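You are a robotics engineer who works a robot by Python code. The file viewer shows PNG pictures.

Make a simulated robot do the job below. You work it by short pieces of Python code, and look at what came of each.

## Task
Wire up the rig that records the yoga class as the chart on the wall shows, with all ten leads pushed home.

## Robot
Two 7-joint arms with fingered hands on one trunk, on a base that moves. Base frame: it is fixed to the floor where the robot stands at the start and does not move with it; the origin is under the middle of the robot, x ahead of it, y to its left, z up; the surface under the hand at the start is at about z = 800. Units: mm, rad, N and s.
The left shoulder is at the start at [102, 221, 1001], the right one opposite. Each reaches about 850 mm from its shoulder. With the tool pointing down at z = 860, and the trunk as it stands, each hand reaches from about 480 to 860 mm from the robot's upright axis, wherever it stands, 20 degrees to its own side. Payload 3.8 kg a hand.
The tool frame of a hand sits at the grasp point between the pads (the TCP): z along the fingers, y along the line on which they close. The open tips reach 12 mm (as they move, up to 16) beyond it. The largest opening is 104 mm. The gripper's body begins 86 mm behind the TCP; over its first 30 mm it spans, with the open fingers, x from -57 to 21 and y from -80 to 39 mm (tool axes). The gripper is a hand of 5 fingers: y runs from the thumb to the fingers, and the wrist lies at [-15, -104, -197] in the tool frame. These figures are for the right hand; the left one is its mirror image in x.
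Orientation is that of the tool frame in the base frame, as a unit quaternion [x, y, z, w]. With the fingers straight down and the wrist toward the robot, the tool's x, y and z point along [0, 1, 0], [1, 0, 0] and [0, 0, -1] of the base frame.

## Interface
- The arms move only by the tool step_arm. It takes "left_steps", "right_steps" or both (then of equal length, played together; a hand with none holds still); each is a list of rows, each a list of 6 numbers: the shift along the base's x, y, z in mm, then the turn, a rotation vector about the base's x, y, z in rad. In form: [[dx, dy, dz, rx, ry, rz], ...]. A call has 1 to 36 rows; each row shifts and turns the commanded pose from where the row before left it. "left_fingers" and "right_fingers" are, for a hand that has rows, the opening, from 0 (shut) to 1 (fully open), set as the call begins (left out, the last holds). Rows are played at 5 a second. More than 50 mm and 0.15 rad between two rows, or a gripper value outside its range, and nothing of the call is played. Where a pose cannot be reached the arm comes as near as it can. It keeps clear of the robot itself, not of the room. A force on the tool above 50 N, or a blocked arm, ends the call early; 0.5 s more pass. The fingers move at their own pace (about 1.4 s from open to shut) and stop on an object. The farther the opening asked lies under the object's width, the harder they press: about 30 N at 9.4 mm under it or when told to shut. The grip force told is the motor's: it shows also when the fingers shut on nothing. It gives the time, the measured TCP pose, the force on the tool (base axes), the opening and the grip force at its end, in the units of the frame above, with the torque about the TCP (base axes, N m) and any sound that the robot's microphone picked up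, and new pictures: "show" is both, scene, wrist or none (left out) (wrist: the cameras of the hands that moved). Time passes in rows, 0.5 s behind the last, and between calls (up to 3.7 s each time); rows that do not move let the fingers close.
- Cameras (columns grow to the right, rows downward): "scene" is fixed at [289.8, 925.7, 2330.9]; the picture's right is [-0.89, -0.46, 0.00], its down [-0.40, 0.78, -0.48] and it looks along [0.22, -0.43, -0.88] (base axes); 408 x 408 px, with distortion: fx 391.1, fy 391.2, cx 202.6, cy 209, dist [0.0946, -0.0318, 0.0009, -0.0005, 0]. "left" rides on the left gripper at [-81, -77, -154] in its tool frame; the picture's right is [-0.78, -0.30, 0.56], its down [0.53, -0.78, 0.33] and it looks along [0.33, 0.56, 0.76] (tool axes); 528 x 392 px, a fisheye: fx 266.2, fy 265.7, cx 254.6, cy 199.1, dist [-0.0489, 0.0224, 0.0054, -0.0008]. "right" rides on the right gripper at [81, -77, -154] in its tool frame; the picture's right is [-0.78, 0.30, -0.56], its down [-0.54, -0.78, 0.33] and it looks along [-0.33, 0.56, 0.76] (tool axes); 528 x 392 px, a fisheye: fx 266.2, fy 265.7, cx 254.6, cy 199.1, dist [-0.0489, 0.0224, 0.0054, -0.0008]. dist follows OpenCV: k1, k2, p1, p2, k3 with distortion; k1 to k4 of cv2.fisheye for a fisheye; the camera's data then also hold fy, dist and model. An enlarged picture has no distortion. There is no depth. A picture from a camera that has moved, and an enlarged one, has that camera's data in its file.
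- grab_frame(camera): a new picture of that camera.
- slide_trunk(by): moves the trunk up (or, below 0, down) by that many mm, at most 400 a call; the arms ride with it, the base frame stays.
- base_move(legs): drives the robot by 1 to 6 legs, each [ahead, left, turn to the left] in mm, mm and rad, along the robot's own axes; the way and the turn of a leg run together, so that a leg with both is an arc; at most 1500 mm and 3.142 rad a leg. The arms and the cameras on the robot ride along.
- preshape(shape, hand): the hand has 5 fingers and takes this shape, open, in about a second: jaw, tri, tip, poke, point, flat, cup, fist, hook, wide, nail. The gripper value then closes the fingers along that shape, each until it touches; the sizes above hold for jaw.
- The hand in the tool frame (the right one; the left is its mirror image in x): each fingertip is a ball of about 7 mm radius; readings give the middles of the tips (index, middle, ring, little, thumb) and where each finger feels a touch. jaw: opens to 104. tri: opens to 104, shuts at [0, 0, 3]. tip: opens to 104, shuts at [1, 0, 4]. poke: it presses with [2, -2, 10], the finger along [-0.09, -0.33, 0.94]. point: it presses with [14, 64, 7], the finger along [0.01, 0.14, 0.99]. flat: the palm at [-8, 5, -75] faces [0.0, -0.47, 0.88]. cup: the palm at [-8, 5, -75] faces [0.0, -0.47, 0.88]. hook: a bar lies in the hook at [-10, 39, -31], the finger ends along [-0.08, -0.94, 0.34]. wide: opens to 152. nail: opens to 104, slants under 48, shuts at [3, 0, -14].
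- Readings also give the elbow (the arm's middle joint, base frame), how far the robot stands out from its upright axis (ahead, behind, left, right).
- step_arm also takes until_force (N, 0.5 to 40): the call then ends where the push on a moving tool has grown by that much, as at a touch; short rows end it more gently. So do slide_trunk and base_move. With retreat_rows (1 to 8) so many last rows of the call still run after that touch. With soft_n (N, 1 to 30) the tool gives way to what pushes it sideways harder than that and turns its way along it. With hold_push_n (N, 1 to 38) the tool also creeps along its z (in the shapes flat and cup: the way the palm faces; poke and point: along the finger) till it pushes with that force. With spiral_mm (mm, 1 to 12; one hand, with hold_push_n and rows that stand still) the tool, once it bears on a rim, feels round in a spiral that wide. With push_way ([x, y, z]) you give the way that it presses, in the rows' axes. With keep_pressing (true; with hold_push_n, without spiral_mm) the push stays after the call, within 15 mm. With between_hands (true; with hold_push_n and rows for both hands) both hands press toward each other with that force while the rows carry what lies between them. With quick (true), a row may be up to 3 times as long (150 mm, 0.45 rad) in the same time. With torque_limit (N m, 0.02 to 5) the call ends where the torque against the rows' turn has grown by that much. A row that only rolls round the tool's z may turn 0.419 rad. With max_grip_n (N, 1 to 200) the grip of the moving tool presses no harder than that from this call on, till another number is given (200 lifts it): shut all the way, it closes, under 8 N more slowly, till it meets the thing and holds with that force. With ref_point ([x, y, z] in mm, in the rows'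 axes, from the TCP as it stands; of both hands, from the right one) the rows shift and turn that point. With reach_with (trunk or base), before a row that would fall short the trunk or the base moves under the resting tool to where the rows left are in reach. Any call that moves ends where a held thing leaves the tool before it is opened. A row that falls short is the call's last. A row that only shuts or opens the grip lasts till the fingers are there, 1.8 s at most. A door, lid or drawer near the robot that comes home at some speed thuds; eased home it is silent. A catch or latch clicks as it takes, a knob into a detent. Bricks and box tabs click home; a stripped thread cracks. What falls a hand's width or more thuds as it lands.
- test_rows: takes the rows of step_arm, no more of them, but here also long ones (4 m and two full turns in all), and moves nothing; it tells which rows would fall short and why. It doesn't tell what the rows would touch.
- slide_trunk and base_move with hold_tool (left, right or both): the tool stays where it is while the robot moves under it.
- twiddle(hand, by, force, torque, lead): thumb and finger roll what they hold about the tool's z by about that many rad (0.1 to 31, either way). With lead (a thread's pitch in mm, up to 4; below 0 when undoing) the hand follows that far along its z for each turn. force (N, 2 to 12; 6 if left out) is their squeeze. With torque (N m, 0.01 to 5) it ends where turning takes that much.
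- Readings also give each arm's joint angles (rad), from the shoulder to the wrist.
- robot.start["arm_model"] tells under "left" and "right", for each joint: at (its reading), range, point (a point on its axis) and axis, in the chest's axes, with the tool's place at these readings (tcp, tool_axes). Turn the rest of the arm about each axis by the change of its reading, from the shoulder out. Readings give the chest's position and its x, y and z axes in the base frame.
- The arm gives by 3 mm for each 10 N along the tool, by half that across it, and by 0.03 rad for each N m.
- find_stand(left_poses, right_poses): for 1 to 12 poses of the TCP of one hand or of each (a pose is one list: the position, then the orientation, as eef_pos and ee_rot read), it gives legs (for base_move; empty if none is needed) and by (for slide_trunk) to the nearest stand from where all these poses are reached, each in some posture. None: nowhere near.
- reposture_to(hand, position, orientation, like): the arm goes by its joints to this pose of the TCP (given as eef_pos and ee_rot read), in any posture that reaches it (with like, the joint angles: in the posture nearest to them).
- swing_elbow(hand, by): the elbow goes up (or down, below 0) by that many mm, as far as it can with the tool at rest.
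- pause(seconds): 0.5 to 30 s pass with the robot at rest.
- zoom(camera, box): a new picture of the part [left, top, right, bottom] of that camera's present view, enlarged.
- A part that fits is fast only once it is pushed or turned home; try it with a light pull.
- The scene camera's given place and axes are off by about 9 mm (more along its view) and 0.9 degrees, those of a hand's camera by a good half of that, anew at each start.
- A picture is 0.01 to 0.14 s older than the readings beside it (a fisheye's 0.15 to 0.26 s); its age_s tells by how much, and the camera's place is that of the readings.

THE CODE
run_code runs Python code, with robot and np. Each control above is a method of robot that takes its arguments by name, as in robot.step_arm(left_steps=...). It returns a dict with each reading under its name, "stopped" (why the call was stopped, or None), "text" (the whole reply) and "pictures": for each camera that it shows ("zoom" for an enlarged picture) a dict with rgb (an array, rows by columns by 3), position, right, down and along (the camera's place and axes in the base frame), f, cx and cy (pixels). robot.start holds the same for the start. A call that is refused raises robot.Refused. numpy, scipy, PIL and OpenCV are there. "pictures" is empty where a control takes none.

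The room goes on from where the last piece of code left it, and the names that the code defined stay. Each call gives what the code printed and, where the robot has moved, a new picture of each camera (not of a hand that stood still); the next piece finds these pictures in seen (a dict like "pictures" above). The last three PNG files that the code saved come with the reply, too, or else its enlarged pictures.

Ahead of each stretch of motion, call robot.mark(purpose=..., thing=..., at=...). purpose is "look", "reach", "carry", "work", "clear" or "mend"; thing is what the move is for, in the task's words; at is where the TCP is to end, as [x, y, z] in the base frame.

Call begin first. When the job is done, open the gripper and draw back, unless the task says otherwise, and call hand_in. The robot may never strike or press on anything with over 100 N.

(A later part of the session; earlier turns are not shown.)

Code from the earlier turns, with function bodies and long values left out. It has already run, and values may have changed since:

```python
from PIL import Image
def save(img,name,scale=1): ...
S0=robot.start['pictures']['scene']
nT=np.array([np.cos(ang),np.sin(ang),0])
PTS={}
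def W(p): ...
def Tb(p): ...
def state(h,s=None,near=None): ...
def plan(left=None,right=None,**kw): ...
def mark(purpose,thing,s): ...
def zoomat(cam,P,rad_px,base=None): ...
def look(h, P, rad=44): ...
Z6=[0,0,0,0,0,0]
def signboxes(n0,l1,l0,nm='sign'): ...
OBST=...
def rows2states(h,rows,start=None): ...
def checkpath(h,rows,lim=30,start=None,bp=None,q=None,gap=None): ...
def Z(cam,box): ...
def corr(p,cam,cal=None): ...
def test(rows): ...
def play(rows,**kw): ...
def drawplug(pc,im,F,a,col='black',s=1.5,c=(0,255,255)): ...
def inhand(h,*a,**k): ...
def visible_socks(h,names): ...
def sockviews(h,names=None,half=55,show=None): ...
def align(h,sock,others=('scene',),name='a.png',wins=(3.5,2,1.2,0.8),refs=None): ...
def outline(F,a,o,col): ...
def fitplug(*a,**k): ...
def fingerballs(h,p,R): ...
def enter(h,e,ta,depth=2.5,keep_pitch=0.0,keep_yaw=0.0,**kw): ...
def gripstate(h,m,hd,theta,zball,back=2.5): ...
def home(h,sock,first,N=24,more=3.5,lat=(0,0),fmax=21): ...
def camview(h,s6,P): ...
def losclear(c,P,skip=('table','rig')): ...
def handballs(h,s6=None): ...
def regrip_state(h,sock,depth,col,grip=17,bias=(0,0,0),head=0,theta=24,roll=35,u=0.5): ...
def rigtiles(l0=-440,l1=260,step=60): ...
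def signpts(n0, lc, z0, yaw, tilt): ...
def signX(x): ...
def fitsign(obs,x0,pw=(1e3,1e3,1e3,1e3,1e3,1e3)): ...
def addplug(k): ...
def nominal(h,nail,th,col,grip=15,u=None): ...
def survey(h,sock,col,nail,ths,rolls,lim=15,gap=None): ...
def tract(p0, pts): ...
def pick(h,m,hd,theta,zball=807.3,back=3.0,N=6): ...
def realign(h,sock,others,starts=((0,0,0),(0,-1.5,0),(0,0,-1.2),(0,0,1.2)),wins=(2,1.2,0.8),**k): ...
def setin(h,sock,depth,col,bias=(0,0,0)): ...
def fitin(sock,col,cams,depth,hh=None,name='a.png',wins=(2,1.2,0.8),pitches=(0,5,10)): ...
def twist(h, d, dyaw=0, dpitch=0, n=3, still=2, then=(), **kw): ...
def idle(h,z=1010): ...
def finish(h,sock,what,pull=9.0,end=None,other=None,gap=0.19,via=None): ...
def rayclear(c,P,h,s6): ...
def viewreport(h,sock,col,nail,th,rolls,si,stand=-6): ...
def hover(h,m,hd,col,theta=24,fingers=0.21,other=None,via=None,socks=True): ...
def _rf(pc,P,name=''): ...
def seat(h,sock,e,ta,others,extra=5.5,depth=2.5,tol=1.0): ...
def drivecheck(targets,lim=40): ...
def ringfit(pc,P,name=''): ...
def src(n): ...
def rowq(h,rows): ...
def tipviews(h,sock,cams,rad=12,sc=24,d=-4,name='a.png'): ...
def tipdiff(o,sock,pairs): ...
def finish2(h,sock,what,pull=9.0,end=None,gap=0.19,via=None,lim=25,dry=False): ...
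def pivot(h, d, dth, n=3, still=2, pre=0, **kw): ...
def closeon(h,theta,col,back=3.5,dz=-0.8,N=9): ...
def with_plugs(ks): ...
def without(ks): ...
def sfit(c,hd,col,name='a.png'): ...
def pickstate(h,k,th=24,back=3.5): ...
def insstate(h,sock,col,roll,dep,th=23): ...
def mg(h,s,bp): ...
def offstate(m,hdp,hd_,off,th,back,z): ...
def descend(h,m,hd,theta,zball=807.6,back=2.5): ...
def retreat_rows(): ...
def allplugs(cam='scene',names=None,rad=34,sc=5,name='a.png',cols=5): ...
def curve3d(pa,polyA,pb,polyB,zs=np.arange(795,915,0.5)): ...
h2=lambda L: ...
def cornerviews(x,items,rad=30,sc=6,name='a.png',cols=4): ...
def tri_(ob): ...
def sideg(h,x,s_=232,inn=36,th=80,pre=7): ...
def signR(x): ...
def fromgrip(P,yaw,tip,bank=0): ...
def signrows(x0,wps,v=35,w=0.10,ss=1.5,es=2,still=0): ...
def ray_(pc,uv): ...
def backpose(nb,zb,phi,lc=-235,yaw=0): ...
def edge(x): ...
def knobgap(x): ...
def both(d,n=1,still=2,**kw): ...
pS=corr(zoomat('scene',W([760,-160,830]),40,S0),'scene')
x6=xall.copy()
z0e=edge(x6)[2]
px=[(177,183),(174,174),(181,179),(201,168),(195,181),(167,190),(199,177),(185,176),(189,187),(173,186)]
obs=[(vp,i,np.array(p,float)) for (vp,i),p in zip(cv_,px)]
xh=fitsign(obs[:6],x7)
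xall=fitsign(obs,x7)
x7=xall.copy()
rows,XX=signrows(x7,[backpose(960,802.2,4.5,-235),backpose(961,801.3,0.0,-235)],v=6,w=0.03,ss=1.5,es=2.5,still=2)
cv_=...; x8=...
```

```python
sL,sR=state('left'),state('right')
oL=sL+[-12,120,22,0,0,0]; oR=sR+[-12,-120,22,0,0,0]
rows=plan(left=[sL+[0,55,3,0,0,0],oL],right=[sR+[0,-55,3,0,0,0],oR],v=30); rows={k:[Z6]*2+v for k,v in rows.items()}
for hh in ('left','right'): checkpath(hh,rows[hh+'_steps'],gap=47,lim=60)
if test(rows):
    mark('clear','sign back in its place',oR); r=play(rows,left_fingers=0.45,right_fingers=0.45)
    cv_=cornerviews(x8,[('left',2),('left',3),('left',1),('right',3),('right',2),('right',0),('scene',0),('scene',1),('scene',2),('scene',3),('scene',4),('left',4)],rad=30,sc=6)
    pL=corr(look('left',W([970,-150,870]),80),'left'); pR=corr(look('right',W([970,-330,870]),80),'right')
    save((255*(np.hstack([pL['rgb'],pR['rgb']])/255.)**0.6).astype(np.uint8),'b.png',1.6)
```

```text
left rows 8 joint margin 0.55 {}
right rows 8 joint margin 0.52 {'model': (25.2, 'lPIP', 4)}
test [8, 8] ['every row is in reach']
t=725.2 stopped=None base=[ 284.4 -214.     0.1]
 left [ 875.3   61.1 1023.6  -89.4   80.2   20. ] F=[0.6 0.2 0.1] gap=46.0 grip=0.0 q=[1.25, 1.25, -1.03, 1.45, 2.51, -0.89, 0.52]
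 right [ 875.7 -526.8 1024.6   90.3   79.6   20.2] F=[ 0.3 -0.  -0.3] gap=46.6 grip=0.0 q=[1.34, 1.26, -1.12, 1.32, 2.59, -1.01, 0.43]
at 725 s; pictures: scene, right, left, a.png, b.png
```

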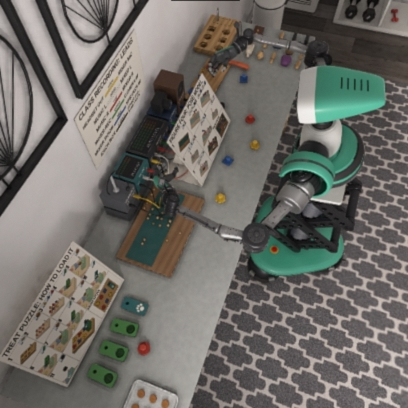

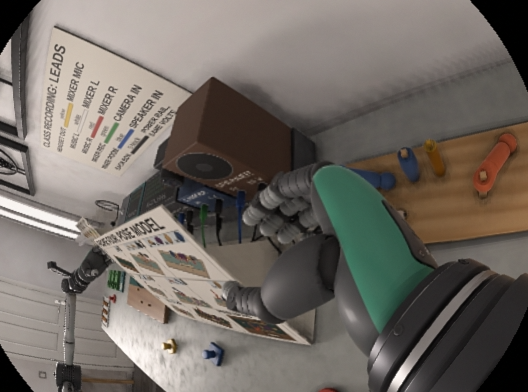

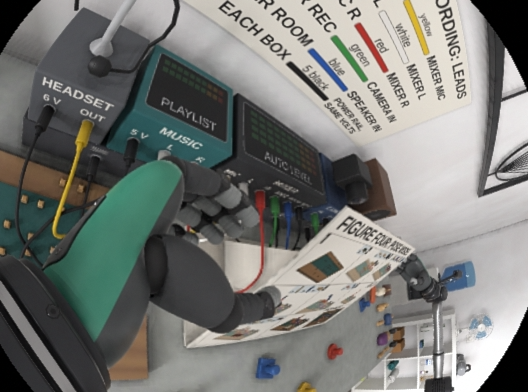

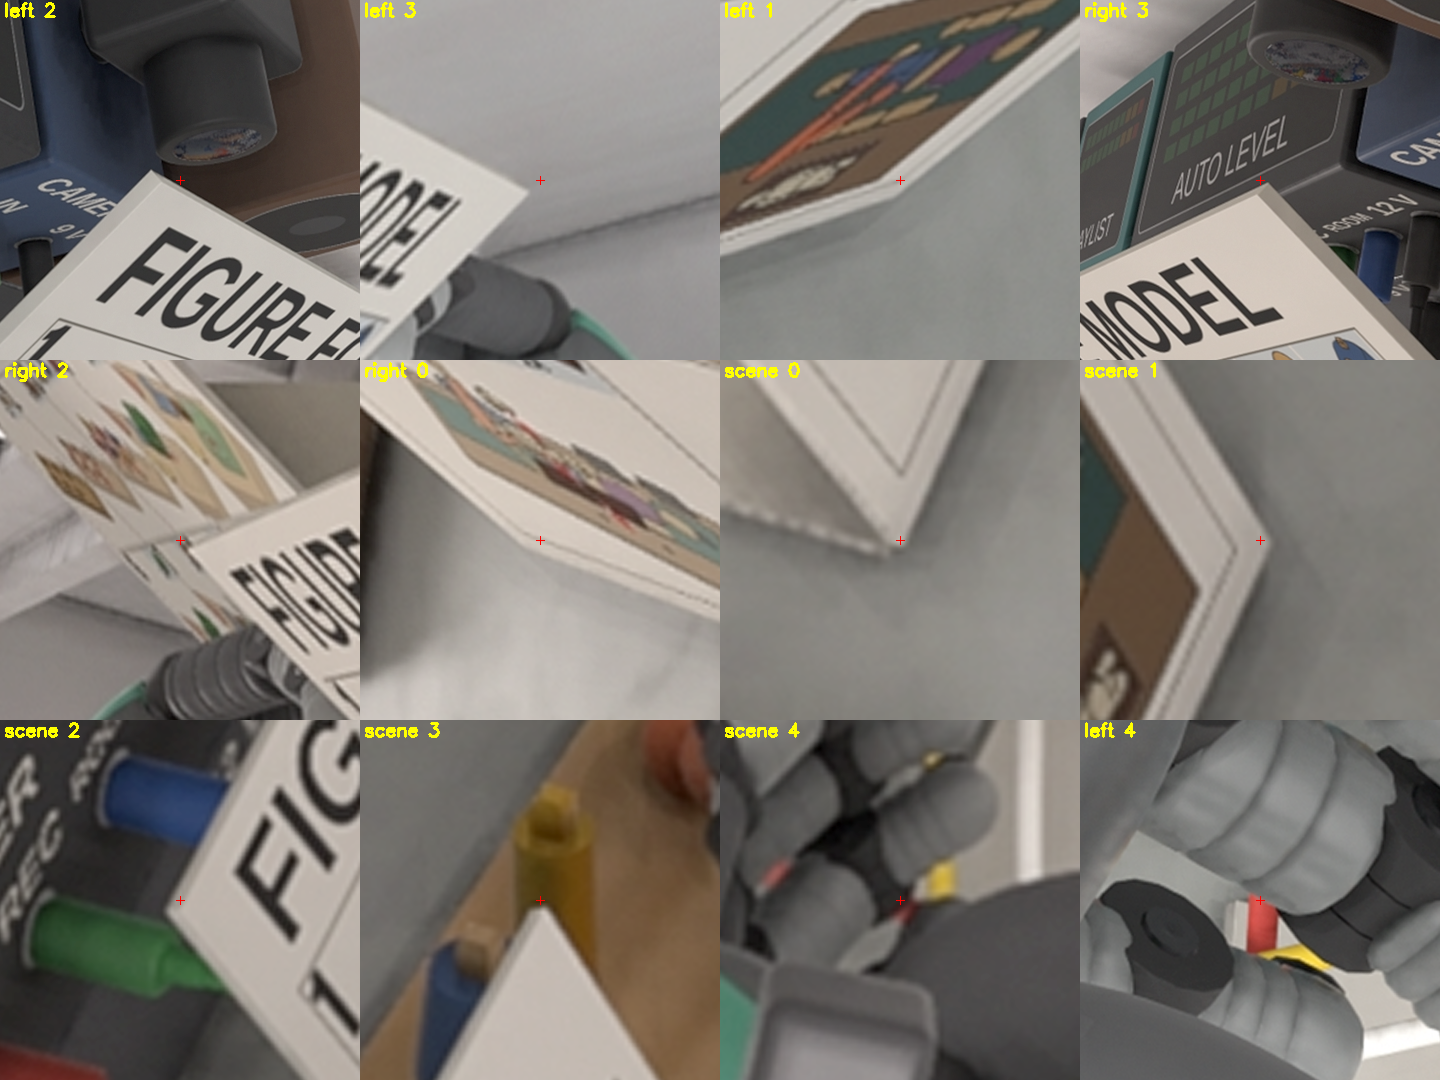

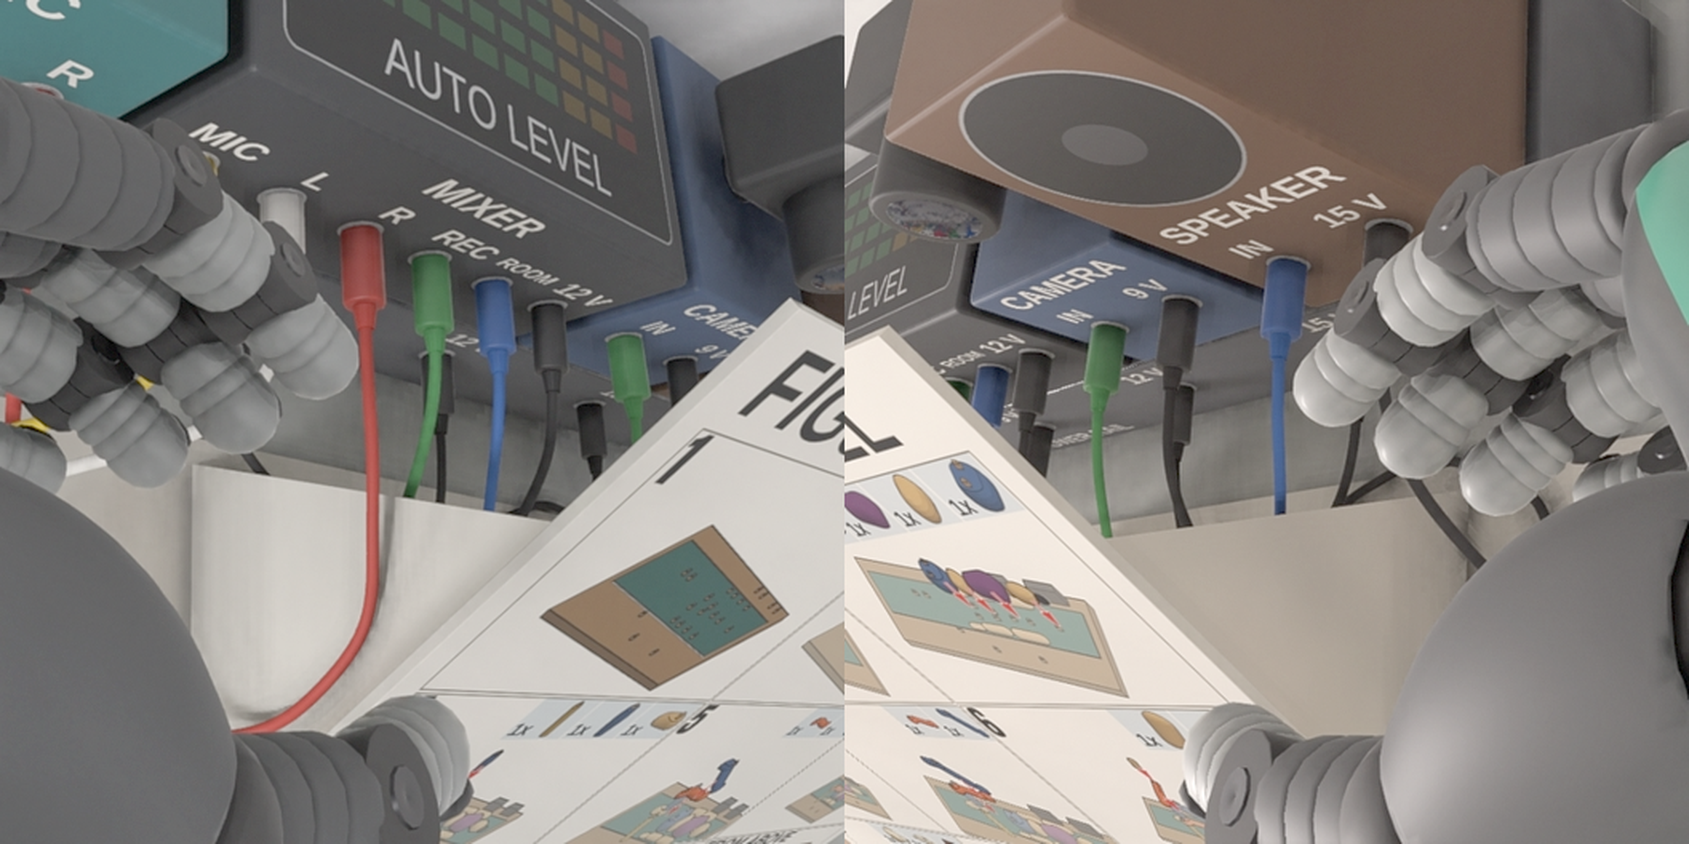

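```python
px=[(153,182),(169,190),(175,191),(181,195),(190,185),(169,189),(179,180),(193,186),(172,190),(188,186)]
obs=[(vp,i,np.array(p,float)) for (vp,i),p in zip(cv_,px)]
xfin=fitsign(obs,x8); print('shift from start',(xfin[:2]-[798,-218]).round(1),np.linalg.norm(xfin[:2]-[798,-218]).round(1))
OBST.update(signboxes(xfin[0],xfin[1]+210,xfin[1]-210))
eL=np.array([765,150,1060,-72,68,20.]); eR=np.array([765,-620,1060,72,68,20.])
for hh,e_,ks in (('left',eL,('P9','P12','MIC','P6')),('right',eR,('P15','S15','P12'))):
    for k in ks:
        c,D,uv,occ=camview(hh,e_,PTS[k]-10*nT); print(hh,k,c.round(),round(D),uv.round(),round(occ))
rows=plan(left=[eL],right=[eR],v=35)
for hh in ('left','right'): checkpath(hh,rows[hh+'_steps'],gap=90,lim=90)
if test(rows):
    mark('clear','rig and sign',eR); r=play(rows,left_fingers=1.0,right_fingers=1.0)
    allplugs('left',['H6','HOUT','M5','ML','MR','MIC','XL','XR','REC','ROOM','X12','P5','P6','P9','P12'],name='a.png')
    allplugs('right',['REC','ROOM','X12','CIN','C9','SIN','S15','P9','P12','P15'],name='b.png')
```

```text
sign [ 767.1 -233.8  800.7   -0.2   -0.3   -0.1] res [ 2.3 -0.5  0.9 -0.4  0.5  1.   0.2 -0.9  0.1 -0.7  2.  -0.5  0.8  1.7 -0.   0.7  0.7  0.2 -0.6  0.7]
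[[ 767.9  -23.8  801.8]
 [ 766.3 -443.8  802.6]
 [ 919.   -23.9 1063.4]
 [ 917.4 -443.9 1064.2]
 [ 959.9  -24.6  801.2]
 [ 958.3 -444.6  801.9]]
shift from start [-30.9 -15.8] 34.7
left P9 [ 705.  249. 1211.] 587 [300. 199.] 37
left P12 [ 705.  249. 1211.] 665 [334. 218.] 45
left MIC [ 705.  249. 1211.] 504 [296. 173.] 44
left P6 [ 705.  249. 1211.] 526 [256. 175.] 20
right P15 [ 705. -719. 1211.] 613 [196. 207.] 41
right S15 [ 705. -719. 1211.] 526 [199. 182.] 46
right P12 [ 705. -719. 1211.] 695 [165. 224.] 48
left rows 7 joint margin 0.21 {'sign': (83.6, 'tip', 1)}
right rows 7 joint margin 0.17 {'model': (52.6, 'lPIP', 1), 'sign': (81.3, 'tip', 1)}
test [7, 7] ['every row is in reach']
t=727.1 stopped=None base=[ 284.5 -214.     0.1]
 left [ 764.6  148.3 1059.5  -72.1   68.3   19.8] F=[ 0.3 -0.2  0.9] gap=98.2 grip=0.1 q=[1.28, 1.85, -1.07, 1.88, 2.53, -0.78, 0.64]
 right [ 764.2 -621.1 1062.7   72.1   68.1   20. ] F=[-0.6 -0.4  0.5] gap=96.2 grip=0.0 q=[1.41, 1.83, -1.18, 1.74, 2.54, -0.91, 0.57]
at 732 s; pictures: scene, right, left, a.png, b.png
```

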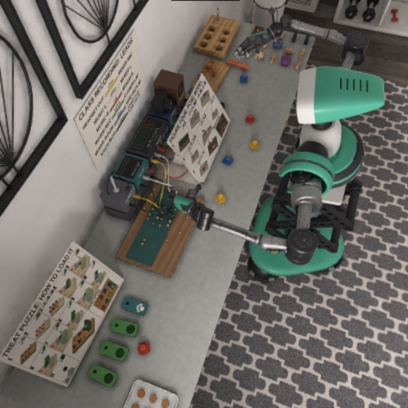

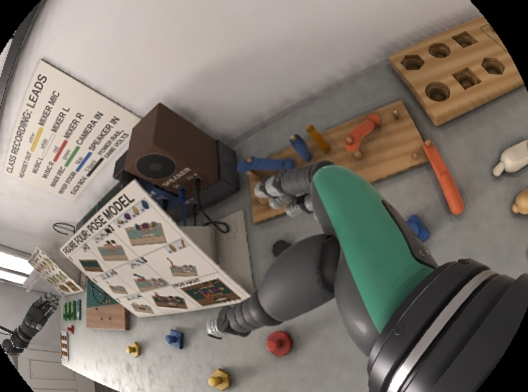

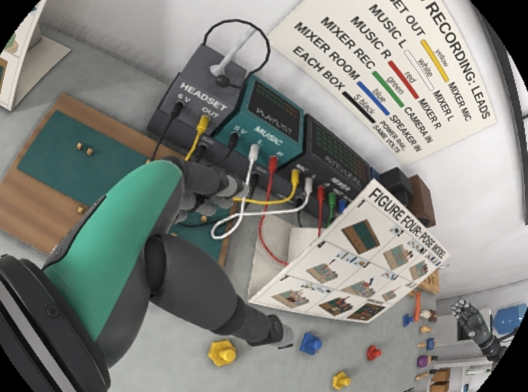

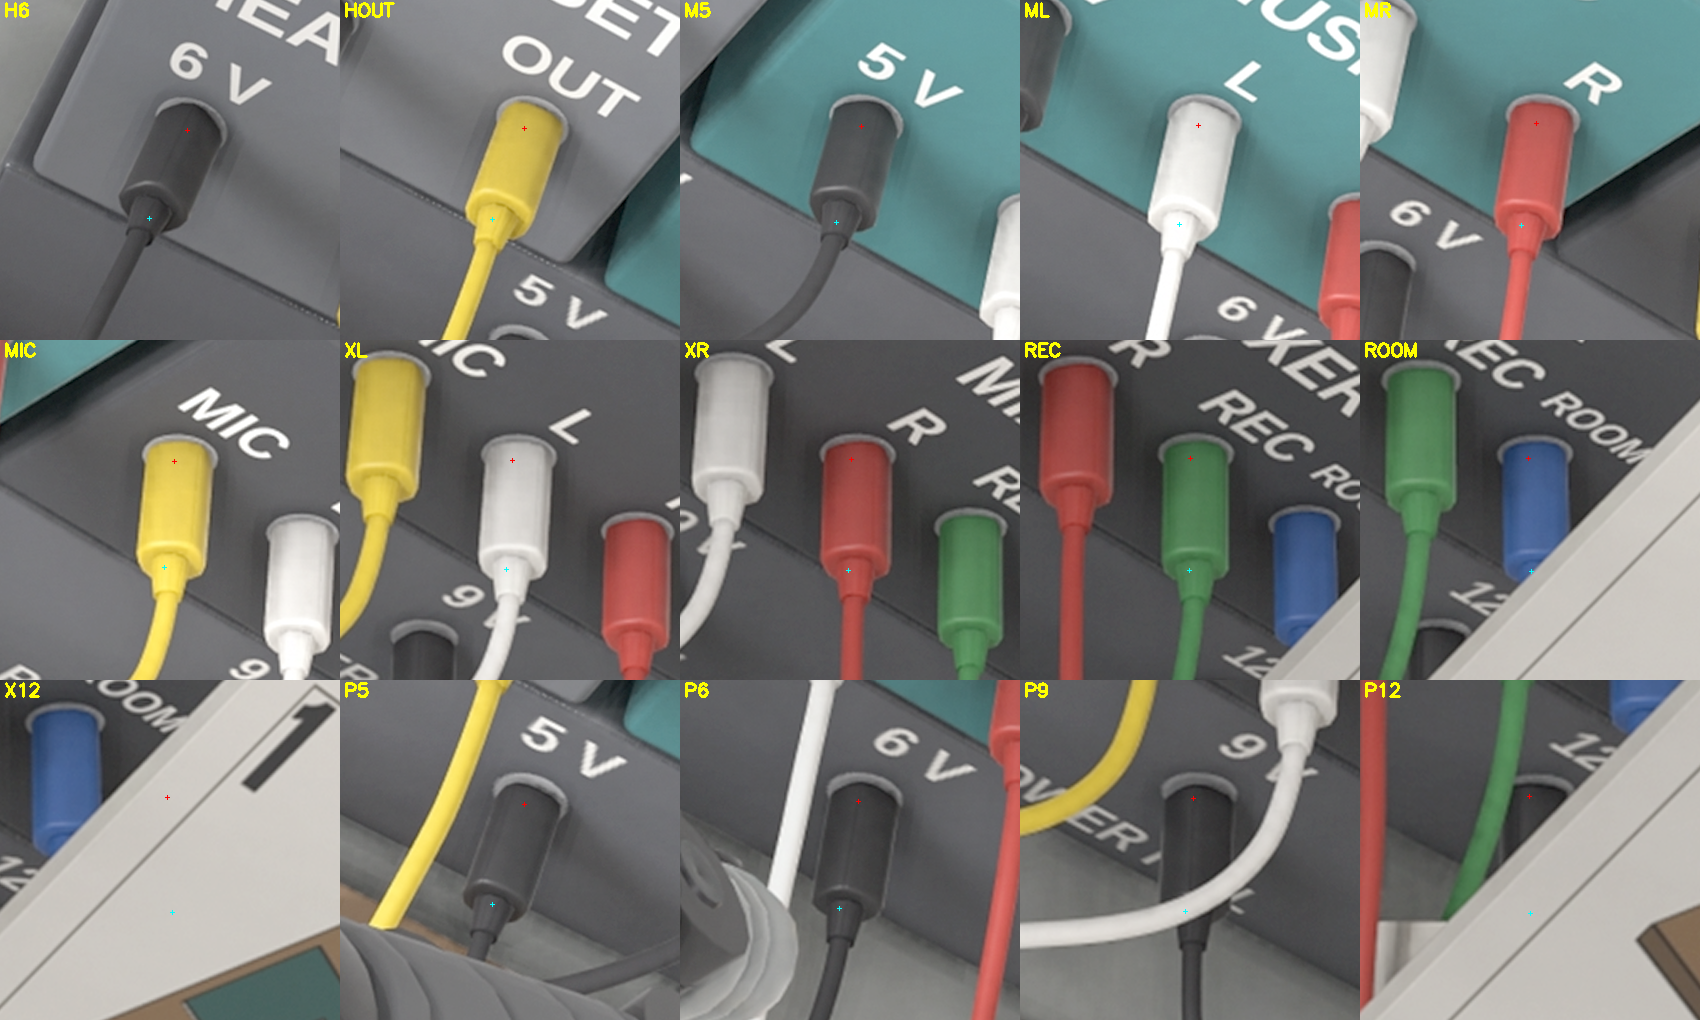

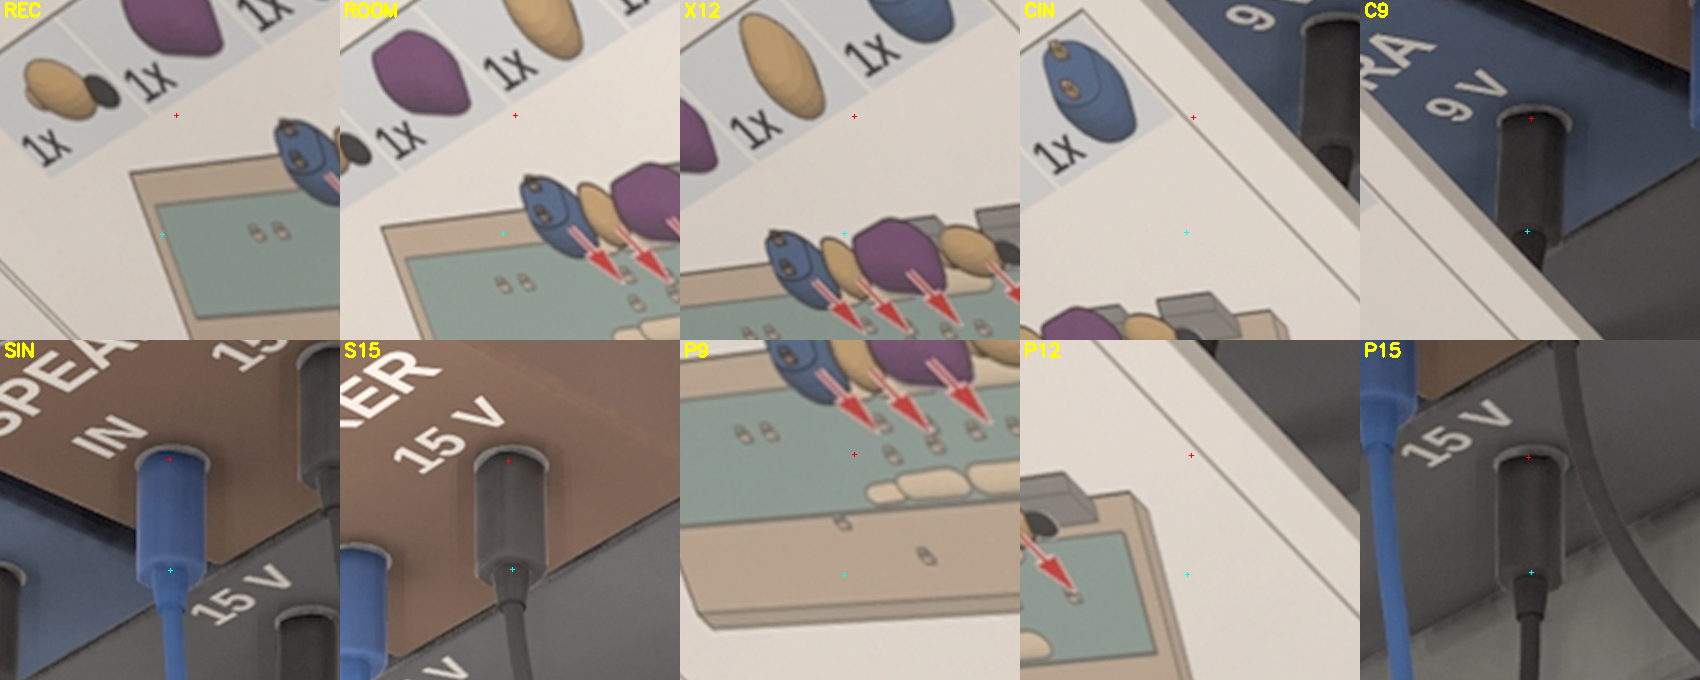

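```python
pn=robot.grab_frame(camera='scene')['pictures']['scene']
a=robot.start['pictures']['scene']['rgb']; b=pn['rgb']
crop=lambda im:np.array(Image.fromarray(im[0:408,0:320]).resize((320*3-120,408*3-153),Image.BICUBIC))
save(np.hstack([crop(a),crop(b)]),'a.png')
pc=Z('left',[270,0,500,170]); 
pR=corr(look('right',W([950,-380,840]),60),'right')
im1=np.array(Image.fromarray(pc['rgb']).resize((int(pc['rgb'].shape[1]*700/pc['rgb'].shape[0]),700))); im2=np.array(Image.fromarray((255*(pR['rgb']/255.)**0.6).astype(np.uint8)).resize((700,700)))
save(np.hstack([im1,im2]),'b.png')
```

```text
at 735 s; pictures: a.png, b.png
```

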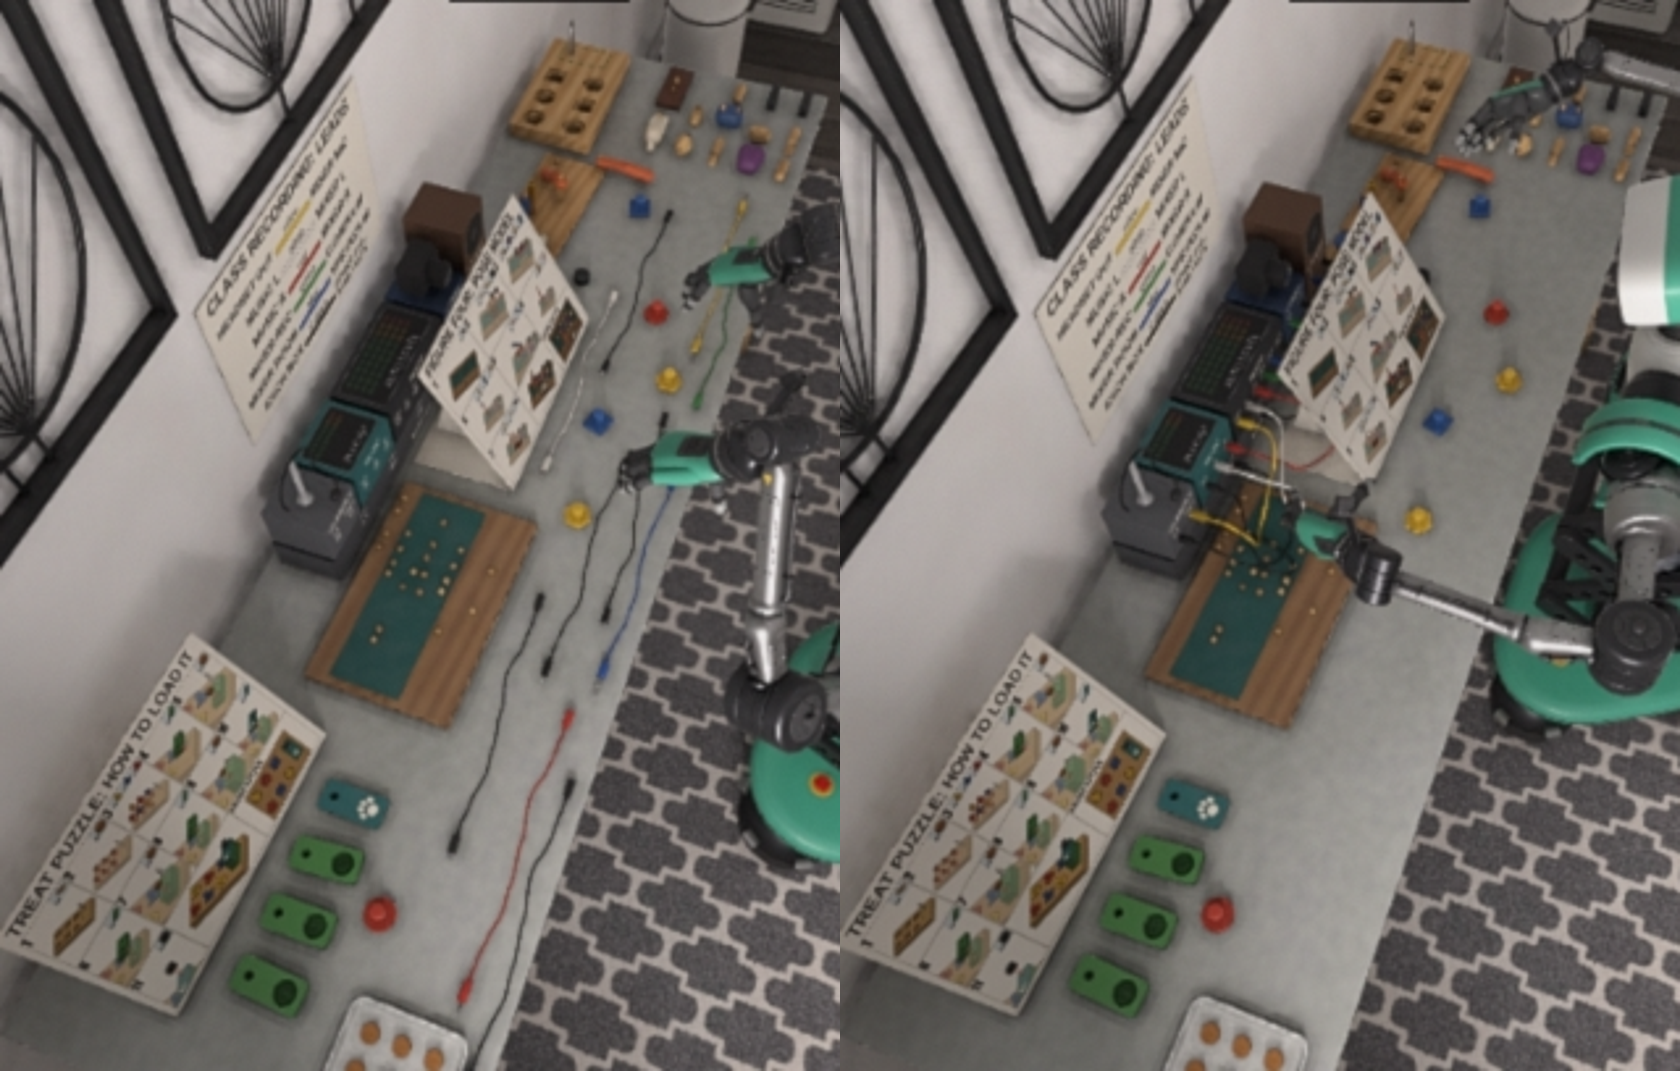

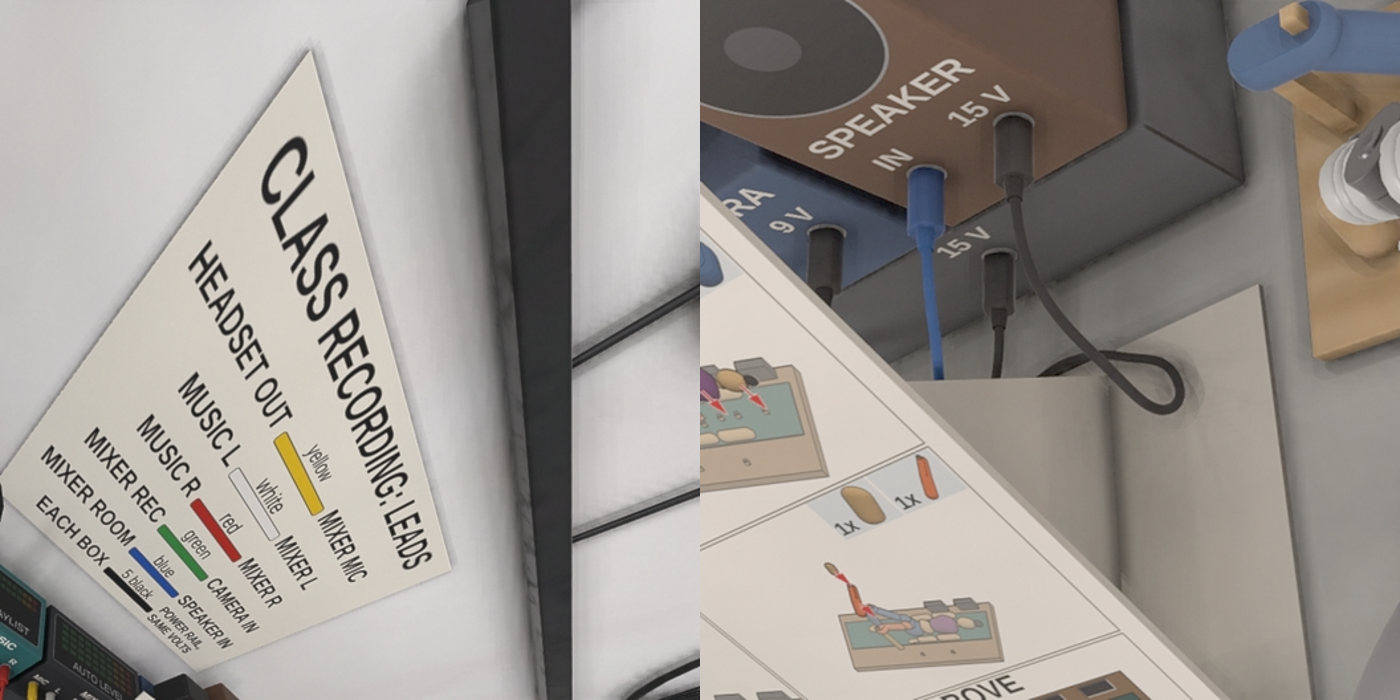

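Request:
hand_in()

```text
Handed in.
```

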